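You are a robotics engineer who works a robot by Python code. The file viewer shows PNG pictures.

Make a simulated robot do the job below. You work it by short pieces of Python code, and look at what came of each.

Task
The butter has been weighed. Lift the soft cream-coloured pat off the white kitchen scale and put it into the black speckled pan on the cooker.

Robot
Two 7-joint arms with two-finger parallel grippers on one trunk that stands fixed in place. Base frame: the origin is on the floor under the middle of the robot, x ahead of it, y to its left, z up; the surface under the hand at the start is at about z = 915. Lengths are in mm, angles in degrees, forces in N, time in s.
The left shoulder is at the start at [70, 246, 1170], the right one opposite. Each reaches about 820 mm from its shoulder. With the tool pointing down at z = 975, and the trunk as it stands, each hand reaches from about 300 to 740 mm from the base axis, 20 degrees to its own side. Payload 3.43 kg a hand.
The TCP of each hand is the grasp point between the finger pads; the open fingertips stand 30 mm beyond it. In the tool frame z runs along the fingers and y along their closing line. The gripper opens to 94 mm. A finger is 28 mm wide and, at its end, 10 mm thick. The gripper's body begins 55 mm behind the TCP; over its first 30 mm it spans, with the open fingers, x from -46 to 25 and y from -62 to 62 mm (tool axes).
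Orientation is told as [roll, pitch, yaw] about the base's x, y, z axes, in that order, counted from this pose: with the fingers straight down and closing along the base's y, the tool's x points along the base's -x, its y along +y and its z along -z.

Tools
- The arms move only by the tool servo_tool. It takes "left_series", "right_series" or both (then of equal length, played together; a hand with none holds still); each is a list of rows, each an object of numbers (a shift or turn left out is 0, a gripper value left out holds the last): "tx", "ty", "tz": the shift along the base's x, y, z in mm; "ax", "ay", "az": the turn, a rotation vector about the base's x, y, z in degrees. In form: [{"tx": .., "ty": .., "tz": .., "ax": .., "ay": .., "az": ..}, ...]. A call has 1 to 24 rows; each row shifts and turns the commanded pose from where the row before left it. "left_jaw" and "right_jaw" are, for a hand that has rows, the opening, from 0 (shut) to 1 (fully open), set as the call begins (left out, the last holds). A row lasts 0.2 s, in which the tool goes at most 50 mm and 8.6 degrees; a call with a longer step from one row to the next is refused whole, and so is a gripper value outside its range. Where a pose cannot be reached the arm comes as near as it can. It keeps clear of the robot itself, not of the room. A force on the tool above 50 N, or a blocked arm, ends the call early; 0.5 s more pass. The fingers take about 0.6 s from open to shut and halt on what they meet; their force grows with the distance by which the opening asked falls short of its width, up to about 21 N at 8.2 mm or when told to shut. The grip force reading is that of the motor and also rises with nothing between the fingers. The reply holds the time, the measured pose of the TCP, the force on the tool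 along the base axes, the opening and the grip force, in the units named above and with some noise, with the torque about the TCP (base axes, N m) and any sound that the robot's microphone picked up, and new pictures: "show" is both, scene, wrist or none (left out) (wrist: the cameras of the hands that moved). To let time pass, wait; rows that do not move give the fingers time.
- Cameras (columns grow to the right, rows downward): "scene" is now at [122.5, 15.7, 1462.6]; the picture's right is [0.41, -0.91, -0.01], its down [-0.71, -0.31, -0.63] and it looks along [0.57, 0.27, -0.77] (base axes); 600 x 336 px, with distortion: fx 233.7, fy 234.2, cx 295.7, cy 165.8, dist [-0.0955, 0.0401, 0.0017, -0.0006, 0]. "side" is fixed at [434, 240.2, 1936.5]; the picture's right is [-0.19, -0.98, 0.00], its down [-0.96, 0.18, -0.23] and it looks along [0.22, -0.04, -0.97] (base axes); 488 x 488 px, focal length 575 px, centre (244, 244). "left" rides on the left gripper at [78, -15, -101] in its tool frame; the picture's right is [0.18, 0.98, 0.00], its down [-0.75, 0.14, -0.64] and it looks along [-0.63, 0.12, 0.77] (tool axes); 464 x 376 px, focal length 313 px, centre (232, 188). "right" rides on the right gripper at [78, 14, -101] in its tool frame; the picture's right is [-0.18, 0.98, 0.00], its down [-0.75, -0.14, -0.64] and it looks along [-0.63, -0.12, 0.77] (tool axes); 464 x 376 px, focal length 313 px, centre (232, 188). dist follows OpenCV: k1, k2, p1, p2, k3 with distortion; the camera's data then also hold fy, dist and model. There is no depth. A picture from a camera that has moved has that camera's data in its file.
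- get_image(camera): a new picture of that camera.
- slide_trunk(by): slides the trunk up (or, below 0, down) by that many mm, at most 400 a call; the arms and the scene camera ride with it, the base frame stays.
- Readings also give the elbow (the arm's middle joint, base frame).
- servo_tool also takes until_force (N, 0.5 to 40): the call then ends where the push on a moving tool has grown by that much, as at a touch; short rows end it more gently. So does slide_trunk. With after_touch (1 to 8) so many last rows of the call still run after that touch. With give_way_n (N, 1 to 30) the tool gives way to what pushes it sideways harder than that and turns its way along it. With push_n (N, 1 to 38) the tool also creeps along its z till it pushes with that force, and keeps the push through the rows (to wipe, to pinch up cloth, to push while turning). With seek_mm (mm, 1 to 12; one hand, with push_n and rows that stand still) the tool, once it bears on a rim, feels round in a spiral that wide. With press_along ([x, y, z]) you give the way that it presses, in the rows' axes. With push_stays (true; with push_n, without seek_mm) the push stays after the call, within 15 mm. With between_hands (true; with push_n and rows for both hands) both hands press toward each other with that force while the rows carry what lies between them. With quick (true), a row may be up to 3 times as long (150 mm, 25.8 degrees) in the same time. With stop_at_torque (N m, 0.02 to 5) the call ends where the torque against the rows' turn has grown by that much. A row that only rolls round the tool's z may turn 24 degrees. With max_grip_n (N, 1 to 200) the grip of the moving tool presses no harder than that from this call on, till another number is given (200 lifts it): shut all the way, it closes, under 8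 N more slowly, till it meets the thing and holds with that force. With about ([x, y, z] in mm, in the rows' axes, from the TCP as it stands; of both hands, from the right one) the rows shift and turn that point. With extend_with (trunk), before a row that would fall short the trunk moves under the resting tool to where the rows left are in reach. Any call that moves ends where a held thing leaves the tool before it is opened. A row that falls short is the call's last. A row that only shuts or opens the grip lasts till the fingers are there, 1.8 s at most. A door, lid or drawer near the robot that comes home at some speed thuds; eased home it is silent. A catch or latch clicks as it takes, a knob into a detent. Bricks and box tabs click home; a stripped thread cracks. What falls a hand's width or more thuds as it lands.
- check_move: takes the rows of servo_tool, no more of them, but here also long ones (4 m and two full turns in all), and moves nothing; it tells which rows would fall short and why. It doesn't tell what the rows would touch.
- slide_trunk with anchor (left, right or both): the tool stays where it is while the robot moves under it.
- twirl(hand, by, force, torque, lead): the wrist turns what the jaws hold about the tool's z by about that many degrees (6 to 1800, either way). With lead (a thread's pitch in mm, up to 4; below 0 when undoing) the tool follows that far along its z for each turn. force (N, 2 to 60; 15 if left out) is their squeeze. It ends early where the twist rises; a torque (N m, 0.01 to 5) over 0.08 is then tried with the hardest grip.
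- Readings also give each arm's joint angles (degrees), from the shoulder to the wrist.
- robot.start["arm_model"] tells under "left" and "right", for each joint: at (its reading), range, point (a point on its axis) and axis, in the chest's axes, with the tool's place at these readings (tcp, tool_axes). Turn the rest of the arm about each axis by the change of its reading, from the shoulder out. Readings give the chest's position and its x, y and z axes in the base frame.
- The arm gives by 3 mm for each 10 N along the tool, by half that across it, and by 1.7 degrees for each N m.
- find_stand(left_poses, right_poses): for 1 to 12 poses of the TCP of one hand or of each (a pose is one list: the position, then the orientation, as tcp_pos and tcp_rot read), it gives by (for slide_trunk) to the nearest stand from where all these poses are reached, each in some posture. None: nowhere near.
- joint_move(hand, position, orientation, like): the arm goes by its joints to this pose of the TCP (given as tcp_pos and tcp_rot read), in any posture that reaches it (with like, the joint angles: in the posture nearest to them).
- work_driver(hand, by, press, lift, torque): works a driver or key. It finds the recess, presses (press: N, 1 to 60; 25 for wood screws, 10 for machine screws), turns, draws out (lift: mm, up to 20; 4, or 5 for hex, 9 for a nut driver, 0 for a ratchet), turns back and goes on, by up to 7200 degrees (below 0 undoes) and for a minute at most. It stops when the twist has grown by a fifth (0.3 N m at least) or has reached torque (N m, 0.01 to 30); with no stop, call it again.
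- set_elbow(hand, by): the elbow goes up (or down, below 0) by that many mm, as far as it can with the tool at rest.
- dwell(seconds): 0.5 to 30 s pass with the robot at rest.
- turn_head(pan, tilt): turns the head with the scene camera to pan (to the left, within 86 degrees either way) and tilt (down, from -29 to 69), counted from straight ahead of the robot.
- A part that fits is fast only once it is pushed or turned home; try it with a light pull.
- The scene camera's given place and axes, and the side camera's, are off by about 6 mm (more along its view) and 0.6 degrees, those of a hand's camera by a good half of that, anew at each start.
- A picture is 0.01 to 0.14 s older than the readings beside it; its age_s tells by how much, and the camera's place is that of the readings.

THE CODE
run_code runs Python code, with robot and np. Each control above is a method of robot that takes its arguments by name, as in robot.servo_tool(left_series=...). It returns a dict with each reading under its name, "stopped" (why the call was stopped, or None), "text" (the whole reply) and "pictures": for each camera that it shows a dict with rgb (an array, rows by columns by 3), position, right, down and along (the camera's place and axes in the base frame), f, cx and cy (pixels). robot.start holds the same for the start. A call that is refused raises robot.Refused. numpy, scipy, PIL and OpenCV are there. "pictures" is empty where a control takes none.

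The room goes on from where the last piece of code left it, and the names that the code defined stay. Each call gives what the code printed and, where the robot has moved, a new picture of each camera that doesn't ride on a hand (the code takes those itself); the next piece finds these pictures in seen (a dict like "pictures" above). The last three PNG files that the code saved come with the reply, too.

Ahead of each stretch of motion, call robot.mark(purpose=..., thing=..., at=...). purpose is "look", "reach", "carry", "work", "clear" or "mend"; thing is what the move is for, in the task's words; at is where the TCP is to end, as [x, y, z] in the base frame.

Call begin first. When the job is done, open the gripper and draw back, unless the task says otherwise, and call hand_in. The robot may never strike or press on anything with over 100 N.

Request:
begin()

```text
The code runs in /workdir/runs/start0.
time_s: 0.0
left_tcp_pos: [479.4, 335.3, 1270.2]
left_tcp_rot: [0.1, 0.1, 0.0]
left_force: [0.4, -0.5, 0.1]
left_ft_torque: [-0.02, 0.03, 0.0]
left_width: 93.7
left_finger_force: 0.1
left_joint angles: [167.7, -0.6, -18.0, 82.2, 37.8, -104.6, 15.1]
left_elbow: [160.3, 253.0, 1447.1]
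right_tcp_pos: [518.1, -55.5, 1275.0]
right_tcp_rot: [0.1, 0.0, 0.0]
right_force: [-0.2, 0.0, 0.4]
right_ft_torque: [0.04, 0.03, -0.02]
right_width: 93.9
right_finger_force: 0.1
right_joint angles: [149.6, -3.5, 36.9, 57.9, 23.6, -117.2, 72.1]
right_elbow: [235.9, -212.4, 1403.8]
trunk travel left (down, up): [-750.0, 90.0]
chest position: [-0.2, -13.3, 1171.0]
chest axes: [[1.0, -0.0002, 0.0002], [0.0002, 0.9999, 0.0116], [-0.0002, -0.0116, 0.9999]]
head pan, tilt: [24.2, 51.0]
at 0 s; pictures: scene, side
```

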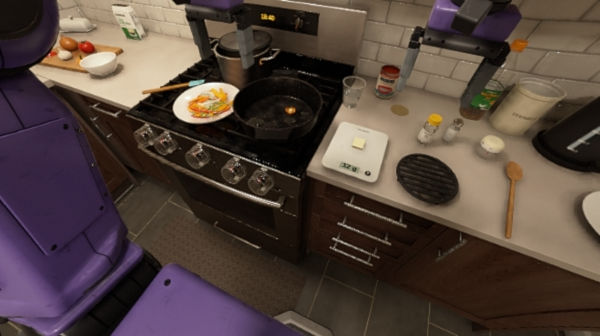

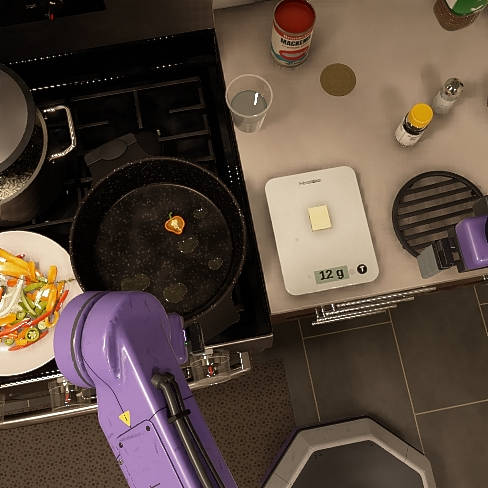

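```python
from PIL import Image
import cv2
print(robot.start.keys())
for k,v in robot.start['pictures'].items():
    print(k,{a:b for a,b in v.items() if a!='rgb'})
P={}
for c in ['scene','side','left','right']:
    r=robot.get_image(camera=c)
    P[c]=r['pictures'][c]
    print(c,{a:b for a,b in P[c].items() if a!='rgb'})
def crop(p,box,s,name):
    im=Image.fromarray(p['rgb']).crop(box); im=im.resize((im.width*s,im.height*s),Image.BICUBIC); im.save(name)
Image.fromarray(np.hstack([P['left']['rgb'],P['right']['rgb']])).resize((1856,752),Image.BICUBIC).save('hands.png')
crop(P['scene'],(220,60,440,200),6,'scene_c.png')
crop(P['side'],(250,150,400,310),6,'side_c.png')
print(robot.start['arm_model'])
```

```text
dict_keys(['stopped', 'text', 'time_s', 'left_tcp_pos', 'left_tcp_rot', 'left_force', 'left_ft_torque', 'left_width', 'left_finger_force', 'left_joint angles', 'left_elbow', 'right_tcp_pos', 'right_tcp_rot', 'right_force', 'right_ft_torque', 'right_width', 'right_finger_force', 'right_joint angles', 'right_elbow', 'trunk travel left (down, up)', 'chest position', 'chest axes', 'head pan, tilt', 'pictures', 'arm_model'])
scene {'position': array([ 122.5,   15.7, 1462.6]), 'right': array([ 0.4105, -0.9118, -0.0105]), 'down': array([-0.709 , -0.3119, -0.6325]), 'along': array([ 0.5734,  0.2671, -0.7745]), 'f': 233.7, 'cx': 295.7, 'cy': 165.8, 'fy': 234.2, 'dist': array([-0.0955,  0.0401,  0.0017, -0.0006,  0.    ]), 'model': 'radial', 'age_s': 0.047}
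right {'position': array([ 441.8,  -42. , 1374.5]), 'right': array([0.1834, 0.983 , 0.0014]), 'down': array([ 0.7533, -0.1414,  0.6422]), 'along': array([ 0.6315, -0.1168, -0.7665]), 'f': 313.2, 'cx': 232.0, 'cy': 188.0, 'age_s': 0.042}
left {'position': array([ 402.6,  320.6, 1370.3]), 'right': array([-0.185 ,  0.9827,  0.0022]), 'down': array([0.754 , 0.1404, 0.6418]), 'along': array([ 0.6304,  0.1204, -0.7669]), 'f': 313.2, 'cx': 232.0, 'cy': 188.0, 'age_s': 0.038}
side {'position': array([ 434. ,  240.2, 1936.5]), 'right': array([-0.1888, -0.982 ,  0.    ]), 'down': array([-0.9568,  0.184 , -0.2252]), 'along': array([ 0.2212, -0.0425, -0.9743]), 'f': 575.4, 'cx': 244.0, 'cy': 244.0, 'age_s': 0.053}
scene {'position': array([ 122.5,   15.7, 1462.6]), 'right': array([ 0.4105, -0.9118, -0.0105]), 'down': array([-0.709 , -0.3119, -0.6325]), 'along': array([ 0.5734,  0.2671, -0.7745]), 'f': 233.7, 'cx': 295.7, 'cy': 165.8, 'fy': 234.2, 'dist': array([-0.0955,  0.0401,  0.0017, -0.0006,  0.    ]), 'model': 'radial', 'age_s': 0.047}
side {'position': array([ 434. ,  240.2, 1936.5]), 'right': array([-0.1888, -0.982 ,  0.    ]), 'down': array([-0.9568,  0.184 , -0.2252]), 'along': array([ 0.2212, -0.0425, -0.9743]), 'f': 575.4, 'cx': 244.0, 'cy': 244.0, 'age_s': 0.053}
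left {'position': array([ 402.6,  320.6, 1370.3]), 'right': array([-0.185 ,  0.9827,  0.0022]), 'down': array([0.754 , 0.1404, 0.6418]), 'along': array([ 0.6304,  0.1204, -0.7669]), 'f': 313.2, 'cx': 232.0, 'cy': 188.0, 'age_s': 0.038}
right {'position': array([ 441.8,  -42. , 1374.5]), 'right': array([0.1834, 0.983 , 0.0014]), 'down': array([ 0.7533, -0.1414,  0.6422]), 'along': array([ 0.6315, -0.1168, -0.7665]), 'f': 313.2, 'cx': 232.0, 'cy': 188.0, 'age_s': 0.042}
{'left': {'at': [167.68, -0.61, -17.96, 82.19, 37.78, -104.57, 15.11], 'range': [[-66.0, 170.0], [-23.0, 147.0], [-147.0, 147.0], [2.0, 144.0], [-164.0, 164.0], [-164.0, 164.0], [-172.0, 172.0]], 'point': [[70.2, 190.7, -3.4], [70.2, 259.9, -4.2], [88.7, 259.9, 80.6], [159.6, 269.1, 272.6], [263.8, 300.4, 294.7], [480.0, 369.4, 279.1], [480.0, 368.2, 224.1]], 'axis': [[0.0, -0.9999, 0.0116], [-0.9769, 0.0025, 0.2135], [-0.2135, -0.0007, -0.9769], [-0.2991, 0.952, 0.0647], [-0.9504, -0.3033, 0.0688], [-0.2255, -0.825, 0.5182], [0.0007, 0.0215, 0.9998]], 'slides': [False, False, False, False, False, False, False], 'tcp': [479.9, 365.3, 89.1], 'tool_axes': [[-1.0, 0.0, 0.0007], [0.0, 0.9998, -0.0215], [-0.0007, -0.0215, -0.9998]]}, 'right': {'at': [149.55, -3.5, 36.92, 57.86, 23.59, -117.22, 72.09], 'range': [[-66.0, 170.0], [-23.0, 147.0], [-147.0, 147.0], [2.0, 144.0], [-164.0, 164.0], [-164.0, 164.0], [-172.0, 172.0]], 'point': [[70.2, -163.5, 0.7], [70.2, -232.7, 1.5], [114.1, -226.5, 76.2], [236.6, -194.5, 237.2], [328.3, -144.2, 274.6], [518.6, -21.1, 293.1], [518.7, -22.3, 238.1]], 'axis': [[0.0, -0.9999, 0.0116], [0.862, -0.0059, -0.5068], [0.5059, 0.071, 0.8596], [-0.5425, 0.801, 0.2532], [0.837, 0.5411, 0.0817], [0.8244, -0.2762, -0.4941], [0.0004, -0.0212, -0.9998]], 'slides': [False, False, False,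 False, False, False, False], 'tcp': [518.7, -25.1, 103.2], 'tool_axes': [[-1.0, -0.0008, -0.0003], [-0.0007, 0.9998, -0.0212], [0.0004, -0.0212, -0.9998]]}}
at 0 s; pictures: hands.png, scene_c.png, side_c.png
```

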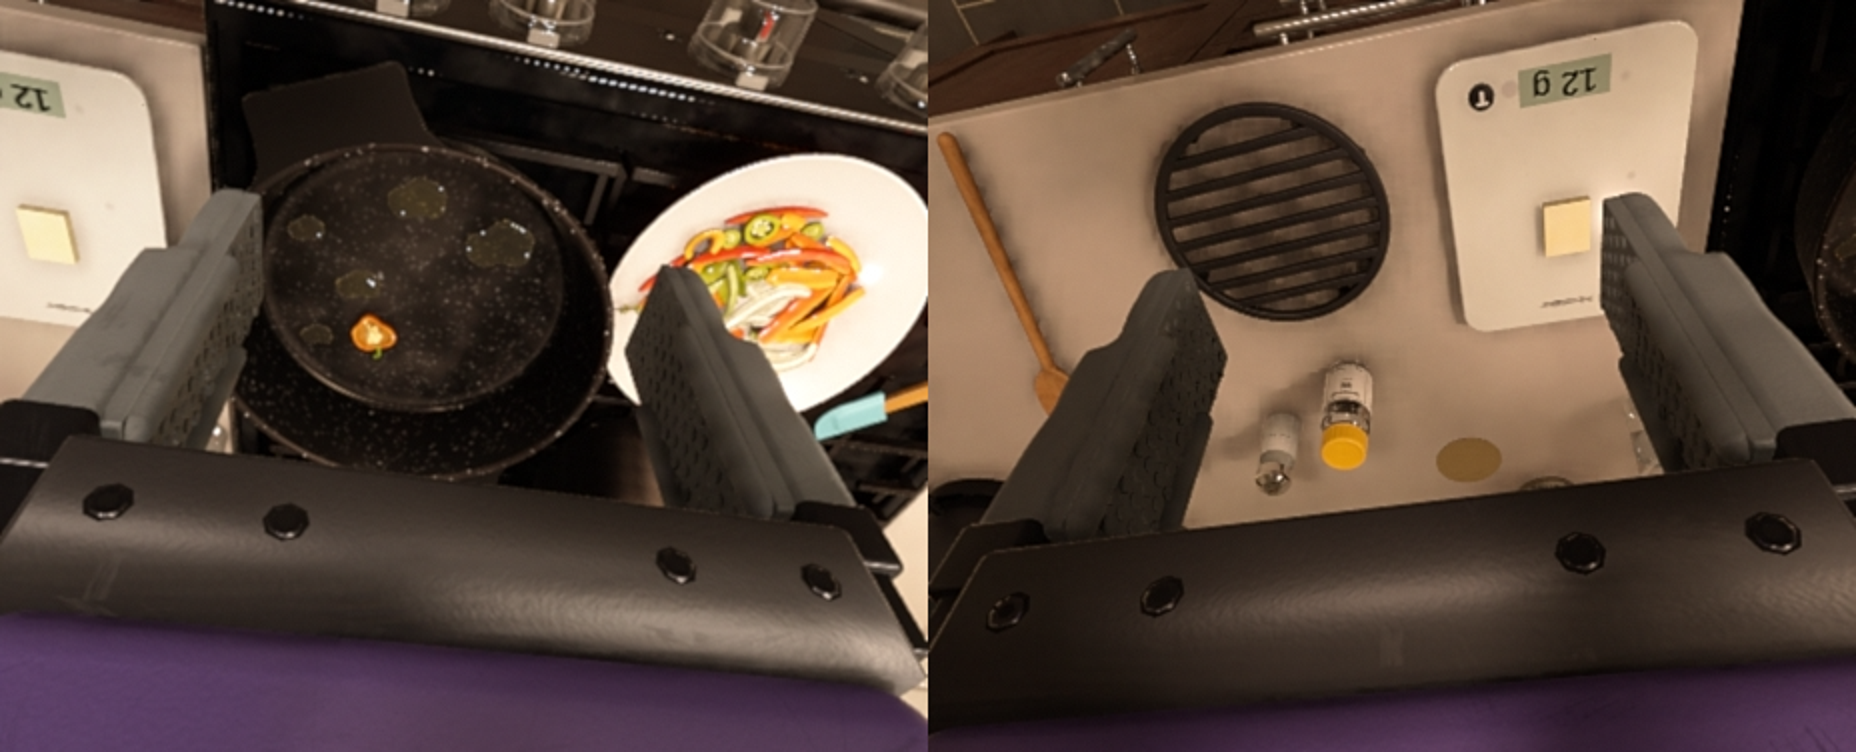

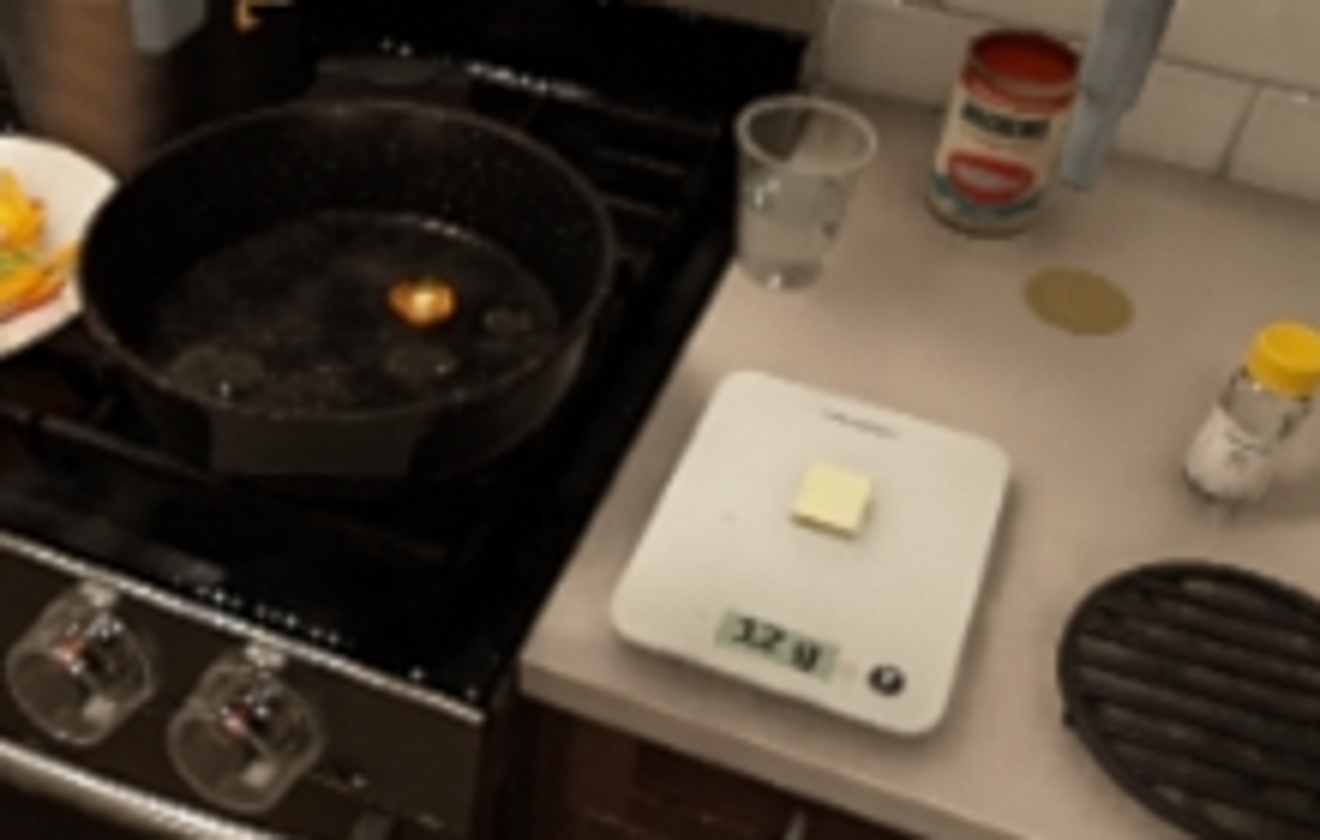

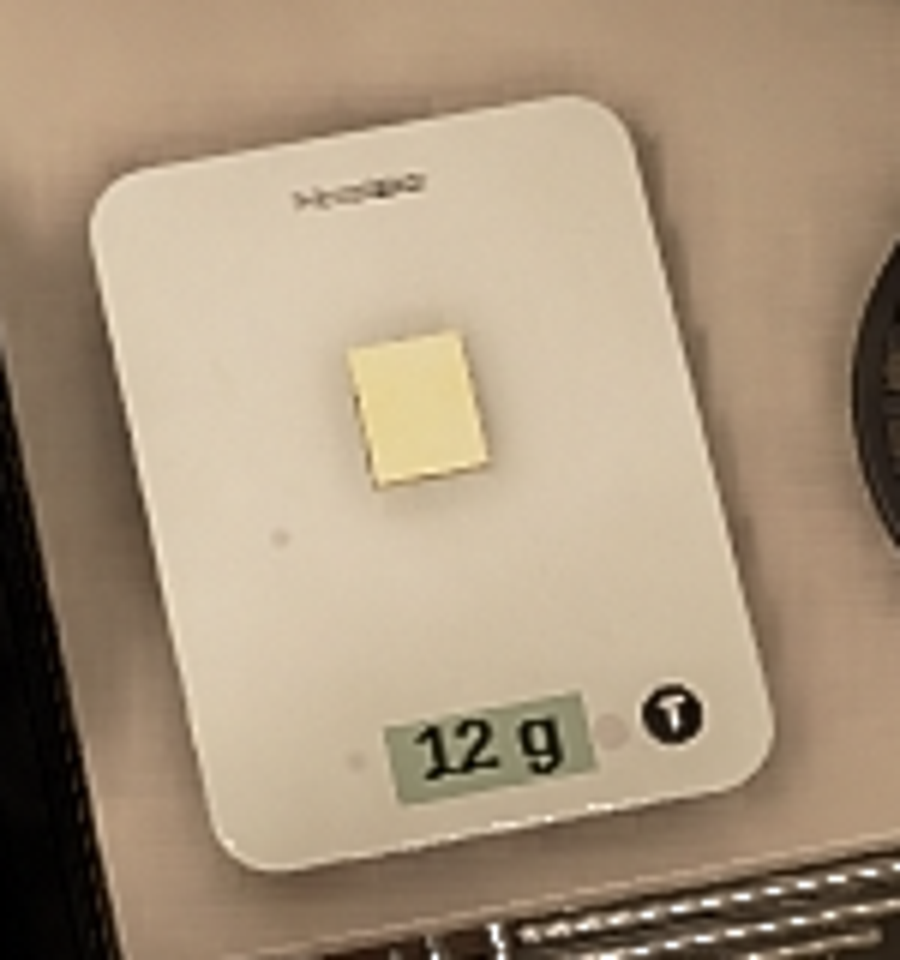

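```python
def cropg(p,box,s):
    im=Image.fromarray(p['rgb']).crop(box); return np.array(im.resize((im.width*s,im.height*s),Image.BICUBIC))
a=cropg(P['left'],(0,92,50,142),12); b=cropg(P['right'],(294,88,344,138),12)
c=cropg(P['side'],(295,193,345,243),12); d=cropg(P['scene'],(334,118,384,168),12)
Image.fromarray(np.vstack([np.hstack([a,b]),np.hstack([c,d])])).save('b4.png')
def gam(x,g=0.55): return (255*(x/255.)**g).astype(np.uint8)
Image.fromarray(gam(cropg(P['side'],(50,110,280,360),5))).save('pan_side.png')
Image.fromarray(gam(cropg(P['left'],(90,10,330,260),5))).save('pan_left.png')
```

```text
at 0 s; pictures: b4.png, pan_side.png, pan_left.png
```

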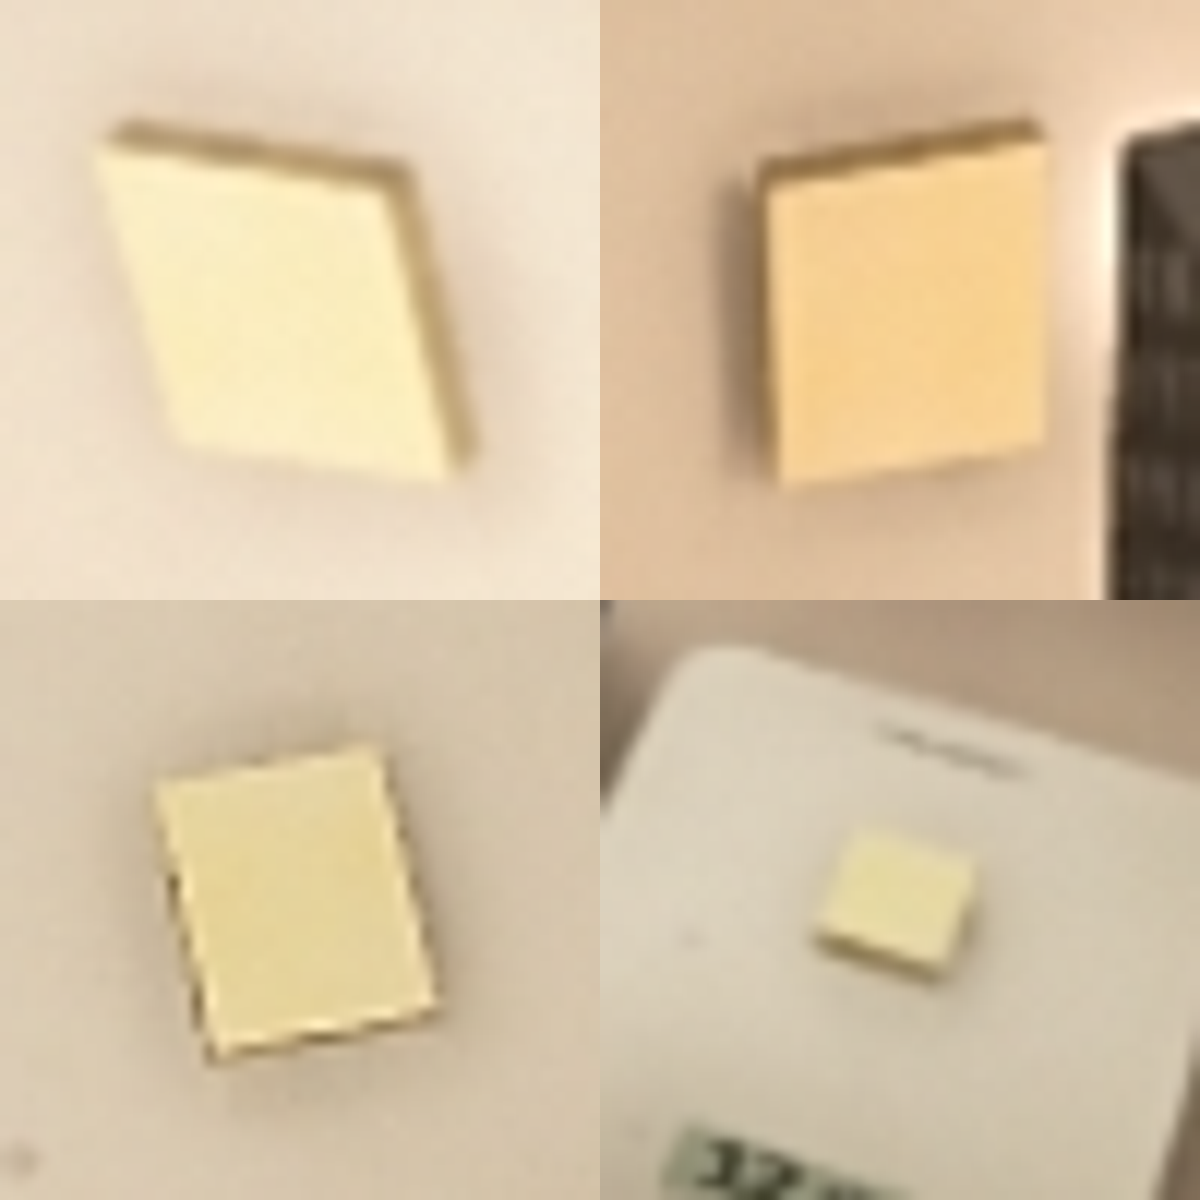

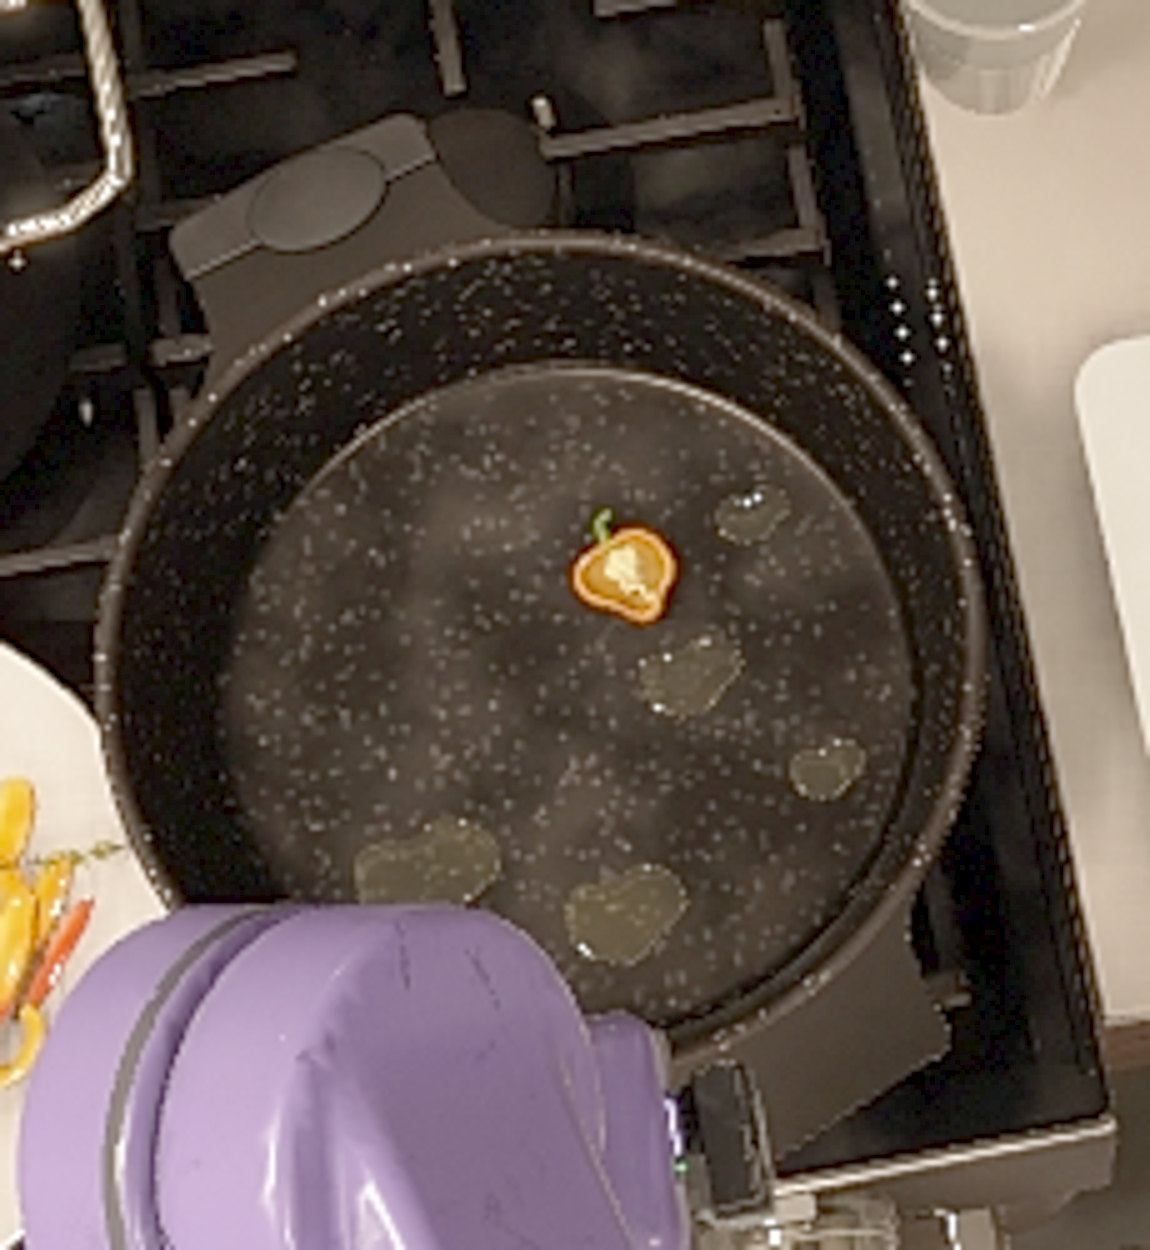

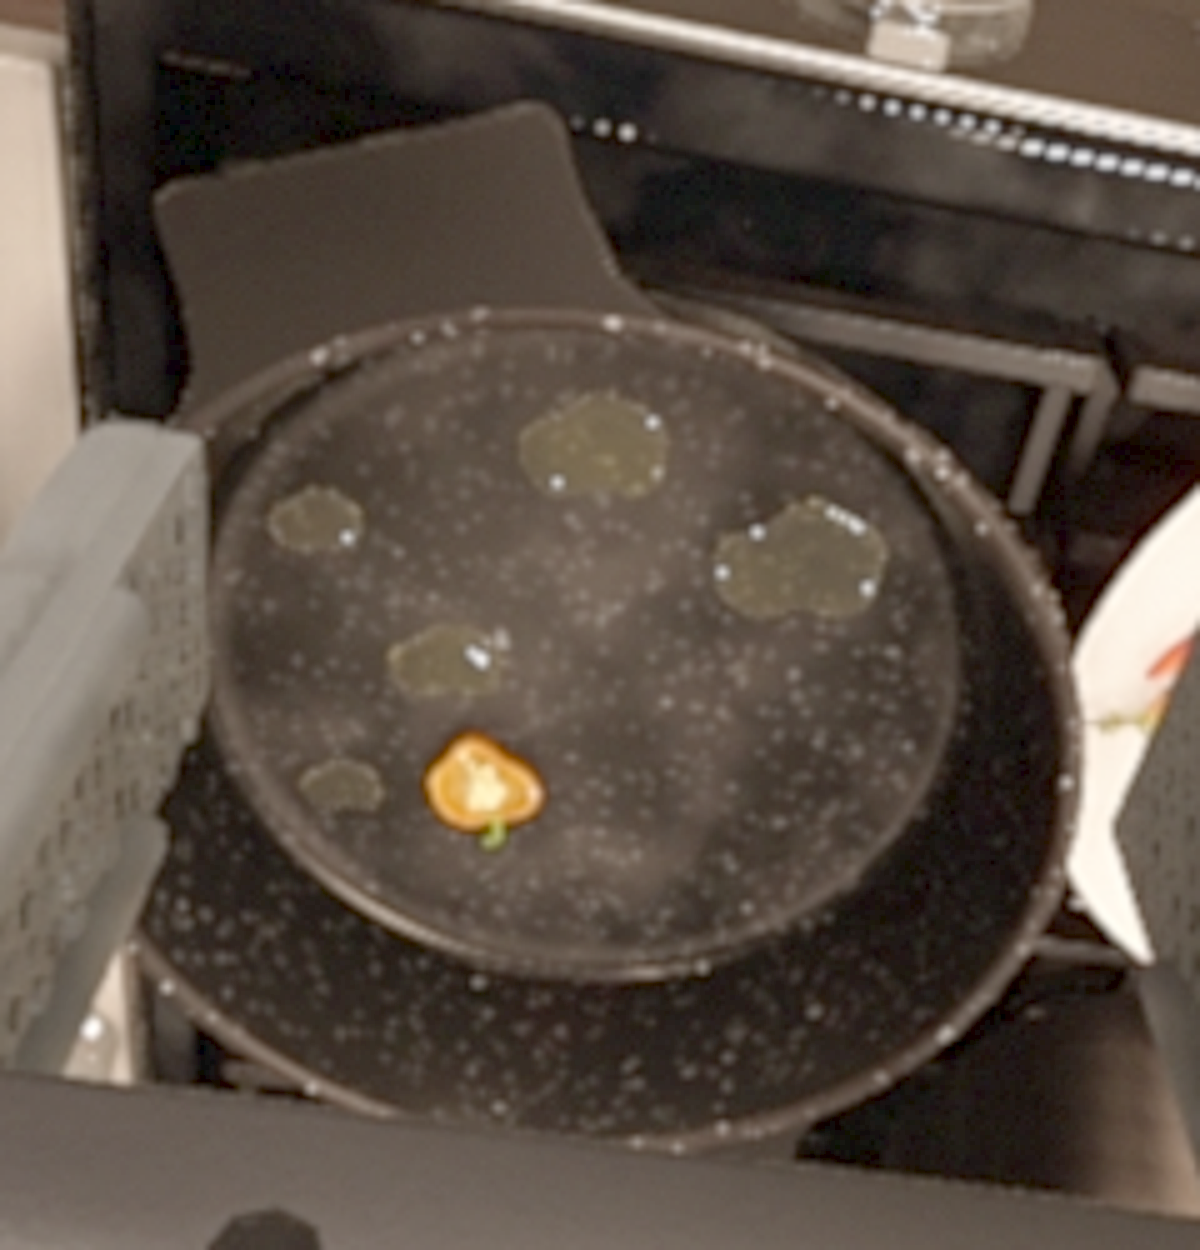

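```python
def ray(p,u,v):
    # u,v continuous coordinates (pixel edges at integers)
    if 'dist' in p:
        K=np.array([[p['f'],0,p['cx']],[0,p['fy'],p['cy']],[0,0,1]])
        x,y=cv2.undistortPoints(np.array([[[u,v]]],float),K,np.array(p['dist']))[0,0]
    else: x,y=(u-p['cx'])/p['f'],(v-p['cy'])/p['f']
    d=p['along']+x*p['right']+y*p['down']; return np.array(p['position']),d/np.linalg.norm(d)
def tri(rs):
    A=np.zeros((3,3));b=np.zeros(3)
    for o,d in rs:
        M=np.eye(3)-np.outer(d,d);A+=M;b+=M@o
    X=np.linalg.solve(A,b)
    return X,[round(float(np.linalg.norm(np.cross(X-o,d))),1) for o,d in rs]
def onz(p,u,v,z):
    o,d=ray(p,u,v); return o+d*(z-o[2])/d[2]
def proj(p,X):
    d=np.array(X,float)-p['position']; x,y=d@p['right']/(d@p['along']),d@p['down']/(d@p['along'])
    if 'dist' in p:
        k1,k2,p1,p2,k3=p['dist'];r2=x*x+y*y;k=1+k1*r2+k2*r2*r2
        x,y=x*k+2*p1*x*y+p2*(r2+2*x*x),y*k+p1*(r2+2*y*y)+2*p2*x*y
        return np.array([p['cx']+p['f']*x,p['cy']+p['fy']*y])
    return np.array([p['cx']+p['f']*x,p['cy']+p['f']*y])
np.set_printoptions(precision=1,suppress=True)
L=lambda x,y:(x/12,92+y/12); R=lambda x,y:(294+(x-600)/12,88+y/12); S=lambda x,y:(295+x/12,193+(y-600)/12); C=lambda x,y:(334+(x-600)/12,118+(y-600)/12)
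cor={'near right':(L(93,147),R(768,188),S(440,1003),C(945,968)),
'near left':(L(385,195),R(1048,142),S(215,1055),C(815,925)),
'far left':(L(452,487),R(1043,440),S(155,783),C(856,826)),
'far right':(L(175,440),R(783,490),S(378,742),C(977,857))}
for k,(l,r,s,c) in cor.items():
    rs=[ray(P['left'],*l),ray(P['right'],*r),ray(P['side'],*s),ray(P['scene'],*c)]
    print(k,tri(rs),tri(rs[:2]))
print('bottom',tri([ray(P['left'],*L(122,120)),ray(P['right'],*R(757,160))]),tri([ray(P['left'],*L(412,163)),ray(P['right'],*R(1033,117))]))
PS=lambda x,y:(50+x/5,110+y/5); PL=lambda x,y:(90+x/5,10+y/5); PC=lambda x,y:(220+x/6,60+y/6)
for k,s,l,c in [('pepper',(625,572),(484,785),(422,300)),('o1',(752,515),(342,786),(507,320)),('o2',(692,677),(445,660),(420,362)),('o3',(828,769),(316,520),None),('o4',(625,915),(595,446),None),('o5',(428,868),(802,562),(215,368))]:
    rs=[ray(P['side'],*PS(*s)),ray(P['left'],*PL(*l))]
    if c: rs.append(ray(P['scene'],*PC(*c)))
    print(k,tri(rs))
from scipy.optimize import least_squares
rim=[('side',PS(*q)) for q in [(560,240),(325,300),(160,465),(104,680),(160,885),(840,340),(955,520),(978,640),(925,860),(760,1020)]]+[('left',PL(*q)) for q in [(320,355),(480,317),(613,322),(760,352),(940,468),(1050,610),(1070,780),(948,1032),(720,1130),(315,1088),(168,987)]]+[('scene',PC(*q)) for q in [(360,103),(200,140),(82,270),(150,375),(300,418),(480,385),(590,300),(610,240),(530,138)]]
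def res(q):
    return [np.linalg.norm(onz(P[c],*uv,q[2])[:2]-q[:2])-q[3] for c,uv in rim]
s=least_squares(res,[650,340,1000,140]);print('rim',s.x,np.array(s.fun))
```

```text
near right (array([663.3,  33.9, 933.4]), [1.5, 1.1, 1.4, 1.3]) (array([663.1,  32.8, 934.6]), [0.3, 0.3])
near left (array([662.3,  68.7, 935. ]), [1.4, 2.1, 1.8, 1.4]) (array([663.1,  66.9, 934.8]), [0.4, 0.4])
far left (array([704.8,  68.5, 934.3]), [1.8, 1.5, 1.6, 1.7]) (array([704.8,  66.9, 935.3]), [0.3, 0.3])
far right (array([704.3,  34.7, 935.9]), [1.7, 2.1, 1.1, 1.8]) (array([704.6,  33.1, 935.8]), [1.1, 1.1])
bottom (array([662.7,  32.8, 927.6]), [0.2, 0.2]) (array([662.8,  66.8, 927.4]), [0.7, 0.7])
pepper (array([711.5, 307.3, 961.6]), [2.7, 3.3, 1.1])
o1 (array([726.9, 260.5, 951.5]), [2.4, 2.4, 0.6])
o2 (array([672.4, 290.7, 951.6]), [3.0, 3.1, 0.7])
o3 (array([630.6, 250.2, 952.8]), [2.7, 2.7])
o4 (array([594.3, 327.4, 949.7]), [3.2, 3.2])
o5 (array([621.3, 392.7, 951.6]), [3.2, 4.6, 1.7])
rim [ 675.5  334.6 1018.6  141.9] [ 0.7  2.8  3.8  3.5  3.3  0.7 -1.6 -1.   0.2 -1.   2.8  2.7  1.8  2.6
  0.1  0.2 -3.9 -2.1 -6.9 -0.4  2.   1.3 -3.8 -2.1 -1.9 -0.9 -3.9 -3.1
  0.8  3.3]
at 0 s; pictures: none, as the robot has not moved
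```

```python
def rows_from(pts):
    pts=np.array(pts,float); return [dict(tx=float(d[0]),ty=float(d[1]),tz=float(d[2])) for d in np.diff(pts,axis=0)]
def bez(ctrl,n,ease=True):
    ctrl=np.array(ctrl,float); ts=np.linspace(0,1,400); from math import comb
    k=len(ctrl)-1; c=sum(comb(k,i)*((1-ts)**(k-i)*ts**i)[:,None]*ctrl[i] for i in range(k+1))
    s=np.r_[0,np.cumsum(np.linalg.norm(np.diff(c,axis=0),axis=1))]
    u=np.linspace(0,1,n+1)
    if ease: u=0.3*u+0.7*(1-np.cos(np.pi*u))/2
    return np.stack([np.interp(u*s[-1],s,c[:,j]) for j in range(3)],1)
p0=np.array(robot.start['left_tcp_pos'])
way=[p0,[684,50,1005],[684,50,958],[684,50,1090],[668,352,1090],[668,352,982],[668,352,1120]]
print(robot.check_move(left_series=rows_from(way))['text'])
path=bez([p0,[600,220,1200],[684,50,1110],[684,50,1005]],14)
print(path, np.linalg.norm(np.diff(path,axis=0),axis=1))
print(robot.check_move(left_series=rows_from(path))['text'])
```

```text
left hand would fall short: row 1, 2, 3, 4 (row 1: the arm is stretched; short by 29.0 mm and 0.0 degrees; another posture of the arm reaches the last pose; with extend_with the robot looks for a place from which the rows are in reach)
[[ 479.4  335.3 1270.2]
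 [ 488.5  326.4 1264.8]
 [ 502.5  312.1 1256.2]
 [ 520.5  292.6 1244.5]
 [ 541.4  268.2 1229.9]
 [ 564.   239.8 1212.5]
 [ 587.2  208.5 1192.5]
 [ 609.8  175.7 1170.2]
 [ 630.7  143.4 1145.9]
 [ 649.   113.3 1119.8]
 [ 663.9   87.6 1092.6]
 [ 674.6   68.1 1065.3]
 [ 680.9   56.1 1039.7]
 [ 683.5   51.  1018.8]
 [ 684.    50.  1005. ]] [13.9 21.7 29.  35.3 40.3 43.8 45.6 45.6 43.8 40.3 35.2 28.9 21.7 13.9]
left hand would fall short: row 11, 12 (row 11: the arm is stretched; short by 22.0 mm and 0.0 degrees; no clear posture reaches the last pose from here; it does with the tool turned by [0.0, -30.0, 0.0] degrees about the base axes; with extend_with the robot looks for a place from which the rows are in reach)
at 0 s; pictures: scene, side
```

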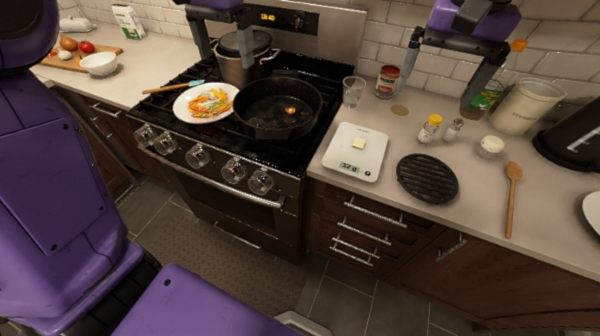

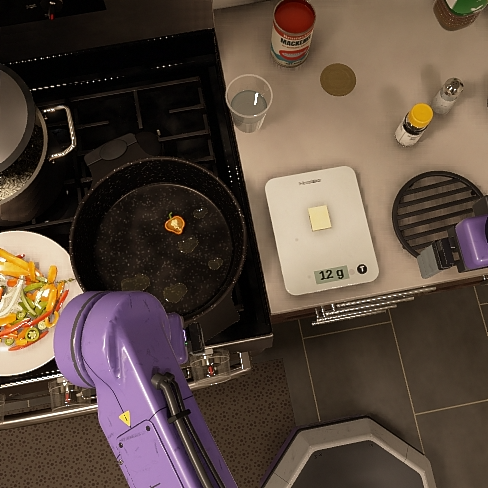

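```python
from scipy.spatial.transform import Rotation as Rot
for th in [10,12,14,16,18,20]:
    t=np.radians(th); zt=np.array([np.sin(t),0,-np.cos(t)])
    g=np.array([684,50,929+10*np.sin(t)])-30*zt
    pl=np.array([672,352,953+10*np.sin(t)])-30*zt
    way=[p0,g-50*zt,g,g+[-15,0,60],g+[-15,90,130],pl+[0,0,100],pl,pl+[-30,0,140]]
    rows=rows_from(way); rows[0]['ay']=-th
    print(th,g,robot.check_move(left_series=rows)['text'])
am=robot.start['arm_model']['left']
sh=np.array(am['point'][1]);el=np.array(am['point'][3]);wr=np.array(am['point'][5]);ax=np.array(am['axis'][3])
for q in [2,5,10,15,20,25,30,35,40,45,50]:
    w=el+Rot.from_rotvec(ax*np.radians(q-am['at'][3])).apply(wr-el); print(q,np.linalg.norm(w-sh).round(1),end='; ')
Image.fromarray(gam(cropg(P['left'],(0,60,464,320),4),0.7)).save('fing.png')
Image.fromarray(gam(cropg(P['scene'],(380,0,540,130),8),0.7)).save('fing2.png')
Image.fromarray(gam(cropg(P['scene'],(160,0,300,90),8),0.7)).save('fing3.png')
```

```text
10 [678.8  50.  960.3] every row is in reach
12 [677.8  50.  960.4] every row is in reach
14 [676.7  50.  960.5] every row is in reach
16 [675.7  50.  960.6] every row is in reach
18 [674.7  50.  960.6] every row is in reach
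20 [673.7  50.  960.6] every row is in reach
2 624.9; 5 626.0; 10 626.8; 15 626.4; 20 624.9; 25 622.1; 30 618.2; 35 613.1; 40 606.8; 45 599.4; 50 590.9;
at 0 s; pictures: scene, side, fing.png, fing2.png, fing3.png
```

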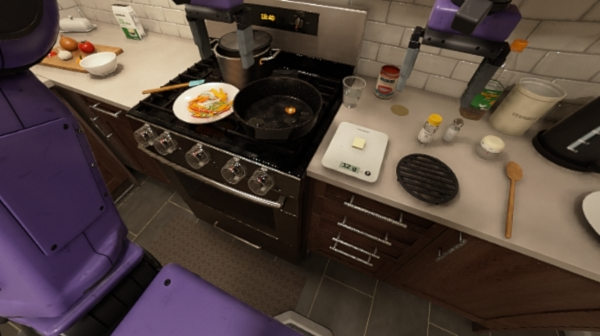

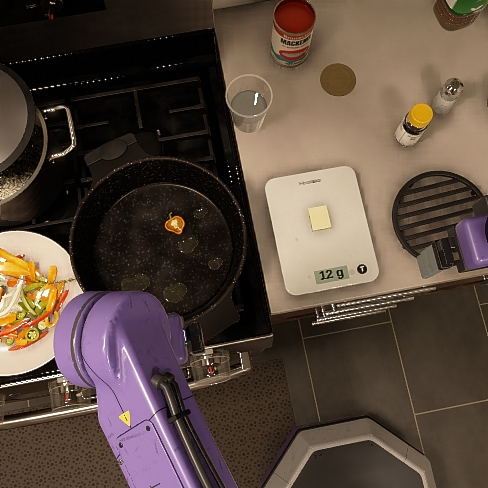

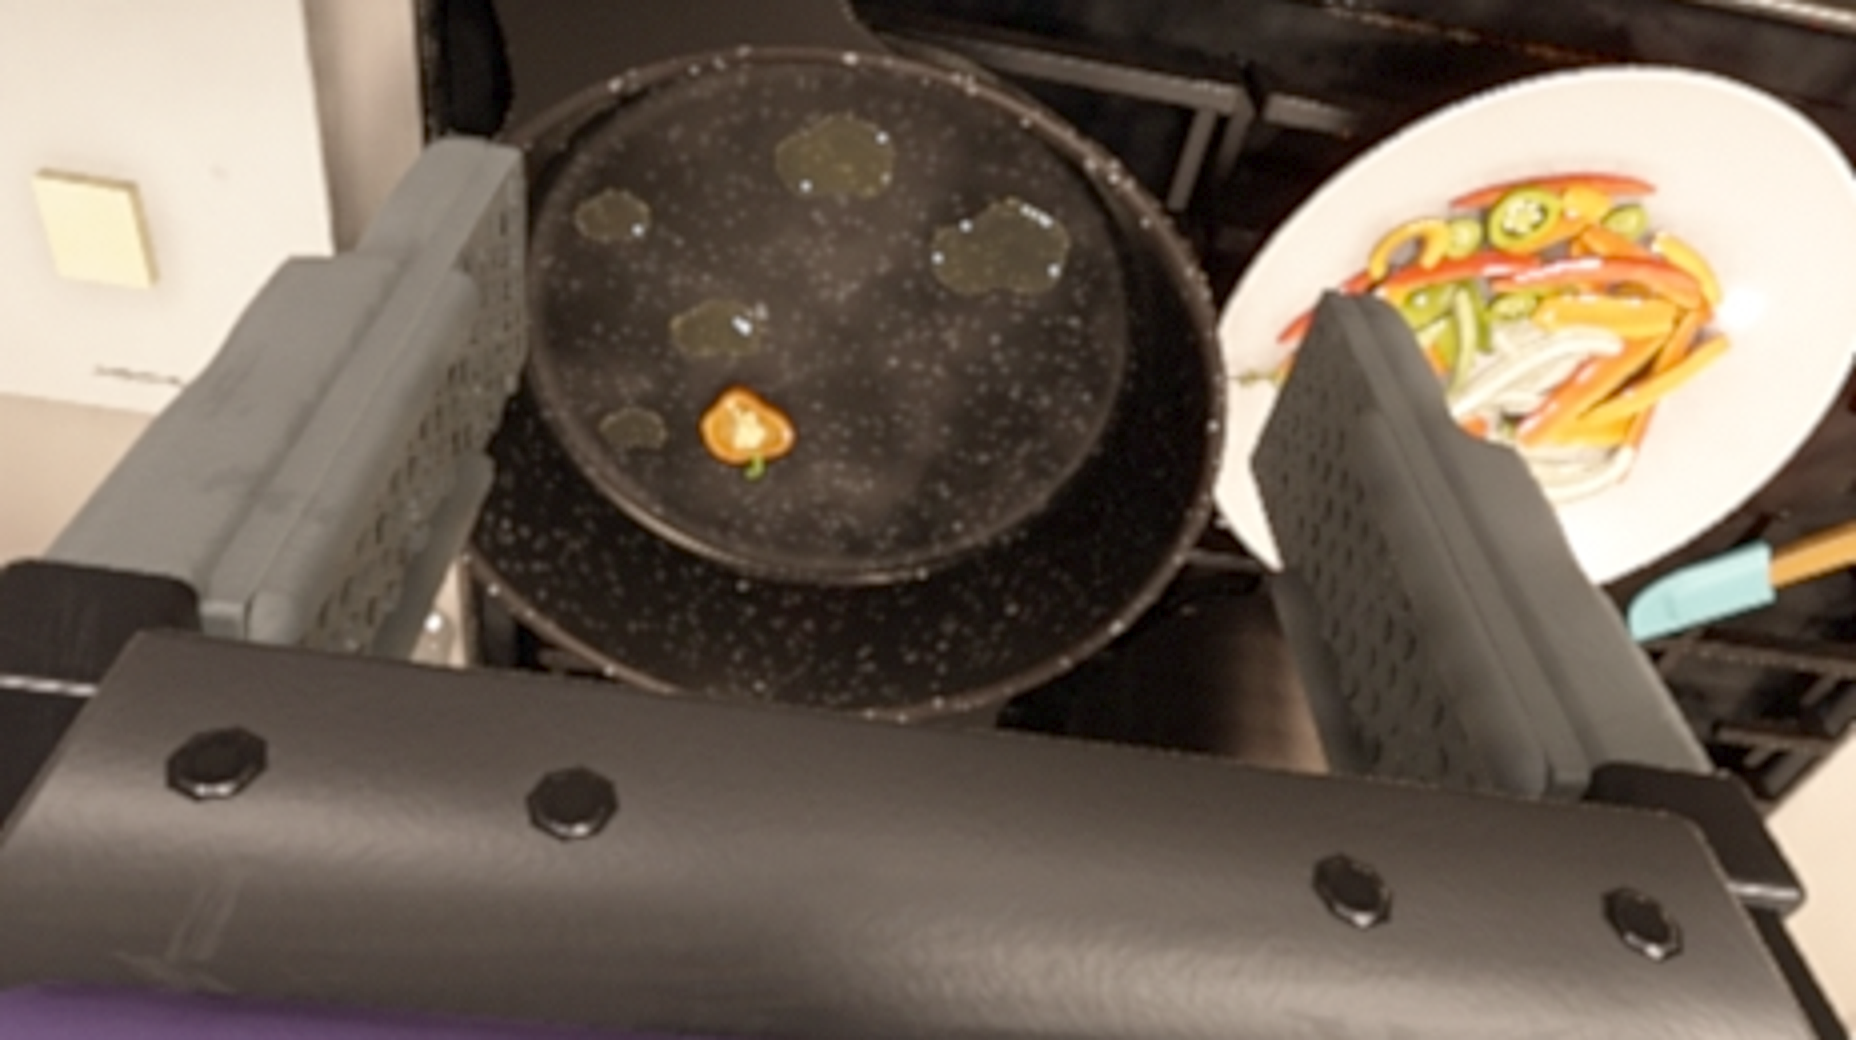

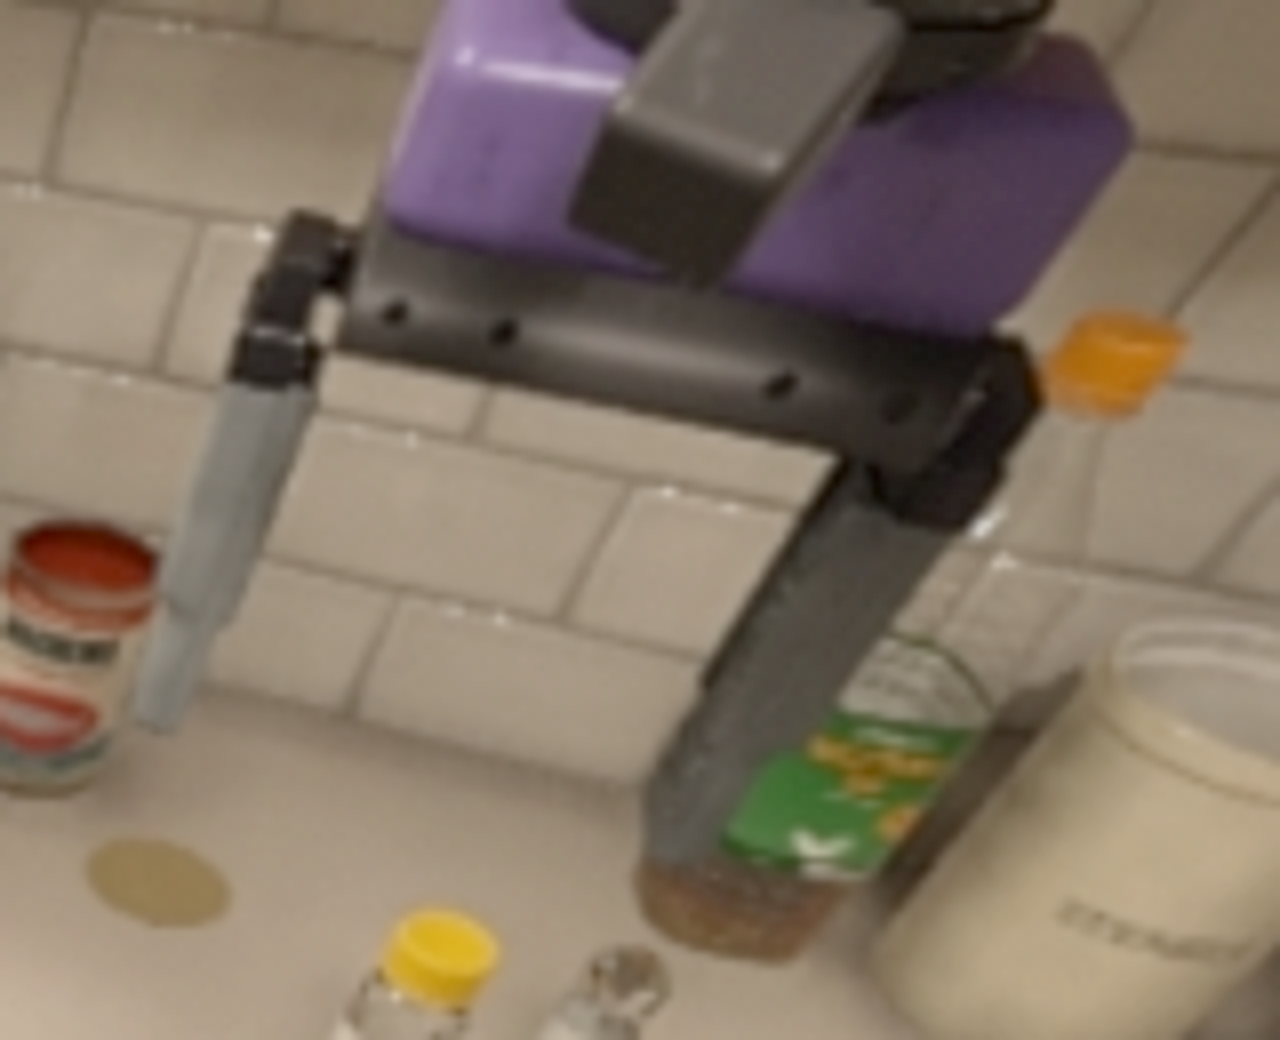

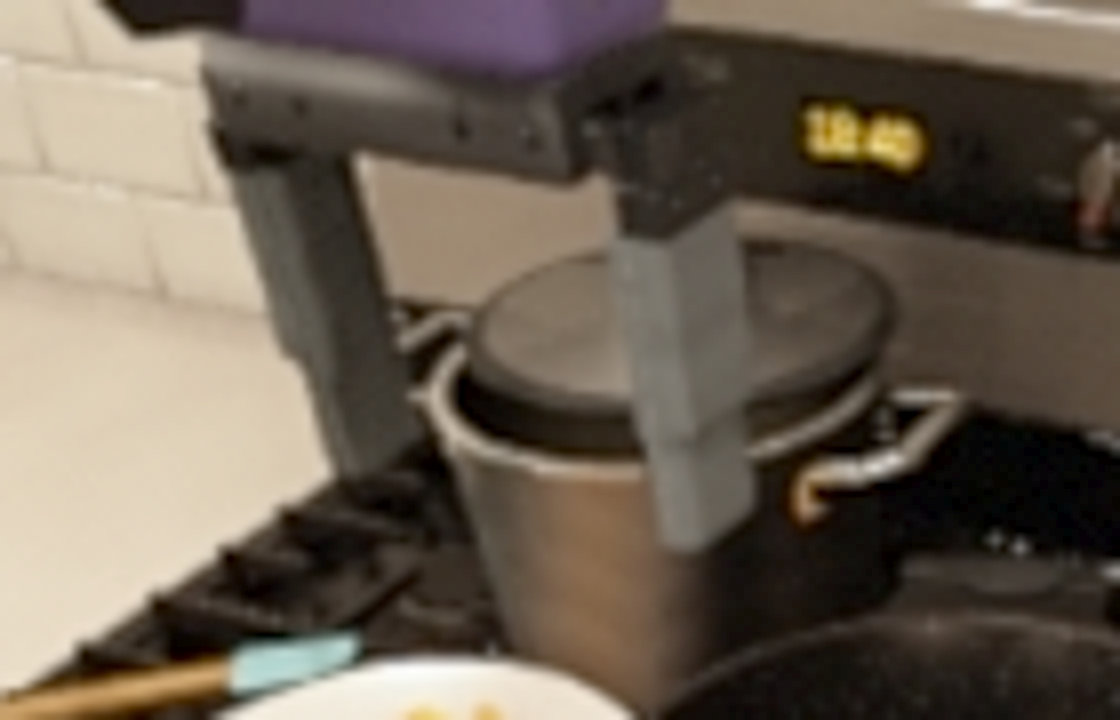

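```python
th=10.5; t=np.radians(th); zt=np.array([np.sin(t),0,-np.cos(t)])
g=np.array([685.5,50.3,928+14*np.sin(t)])-30*zt
pre=g-32*zt
path=bez([p0,[570,210,1195],pre-110*zt,pre],14)
rows=rows_from(path)
w=np.linalg.norm(np.diff(path,axis=0),axis=1); w[10:]=0; w/=w.sum()
for r_,wi in zip(rows,w): r_['ay']=float(-(th+0.1)*wi); r_['ax']=float(-0.1*wi)
ck=robot.check_move(left_series=rows)['text']; print(g,pre,ck)
if 'every row' in ck:
    robot.mark(purpose='reach',thing='pat of butter',at=[float(x) for x in g])
    r=robot.servo_tool(left_series=rows,left_jaw=0.58,show='wrist'); print(r['text'])
    W1=robot.get_image(camera='left')['pictures']['left']; R1=robot.get_image(camera='right')['pictures']['right']
    print({a:b for a,b in W1.items() if a!='rgb'})
    Image.fromarray(cropg(W1,(0,0,464,376),3)).save('w1.png')
    Image.fromarray(cropg(R1,(0,0,464,376),3)).save('r1.png')
```

```text
[680.   50.3 960. ] [674.2  50.3 991.5] every row is in reach
time_s: 3.4
left_tcp_pos: [675.3, 51.5, 991.3]
left_tcp_rot: [0.1, -10.4, 0.1]
left_force: [-0.5, 0.2, -0.8]
left_ft_torque: [0.01, 0.02, 0.05]
left_width: 55.1
left_finger_force: 0.1
left_joint angles: [115.4, -13.9, 11.9, 44.9, 10.8, -70.5, 40.5]
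left_elbow: [337.9, 169.8, 1264.8]
right_tcp_pos: [517.6, -54.6, 1275.0]
right_tcp_rot: [0.2, -0.1, 0.1]
right_force: [-0.3, -0.6, 0.2]
right_ft_torque: [-0.05, 0.01, 0.02]
right_width: 93.9
right_finger_force: 0.0
right_joint angles: [149.5, -3.6, 37.0, 57.7, 23.7, -117.2, 72.1]
right_elbow: [235.2, -209.6, 1406.6]
left joints allow a turn about the tool's z of: [230.0, -120.0]
trunk travel left (down, up): [-750.0, 90.0]
chest position: [-0.4, -14.0, 1171.0]
chest axes: [[1.0, 0.0, 0.0001], [0.0, 0.9999, 0.0122], [-0.0001, -0.0122, 0.9999]]
head pan, tilt: [24.2, 51.0]
{'position': array([ 580.9,   35.7, 1075.4]), 'right': array([-0.2,  1. , -0. ]), 'down': array([0.6, 0.1, 0.8]), 'along': array([ 0.8,  0.1, -0.6]), 'f': 313.2, 'cx': 232.0, 'cy': 188.0, 'age_s': 0.056}
at 3 s; pictures: scene, side, w1.png, r1.png
```

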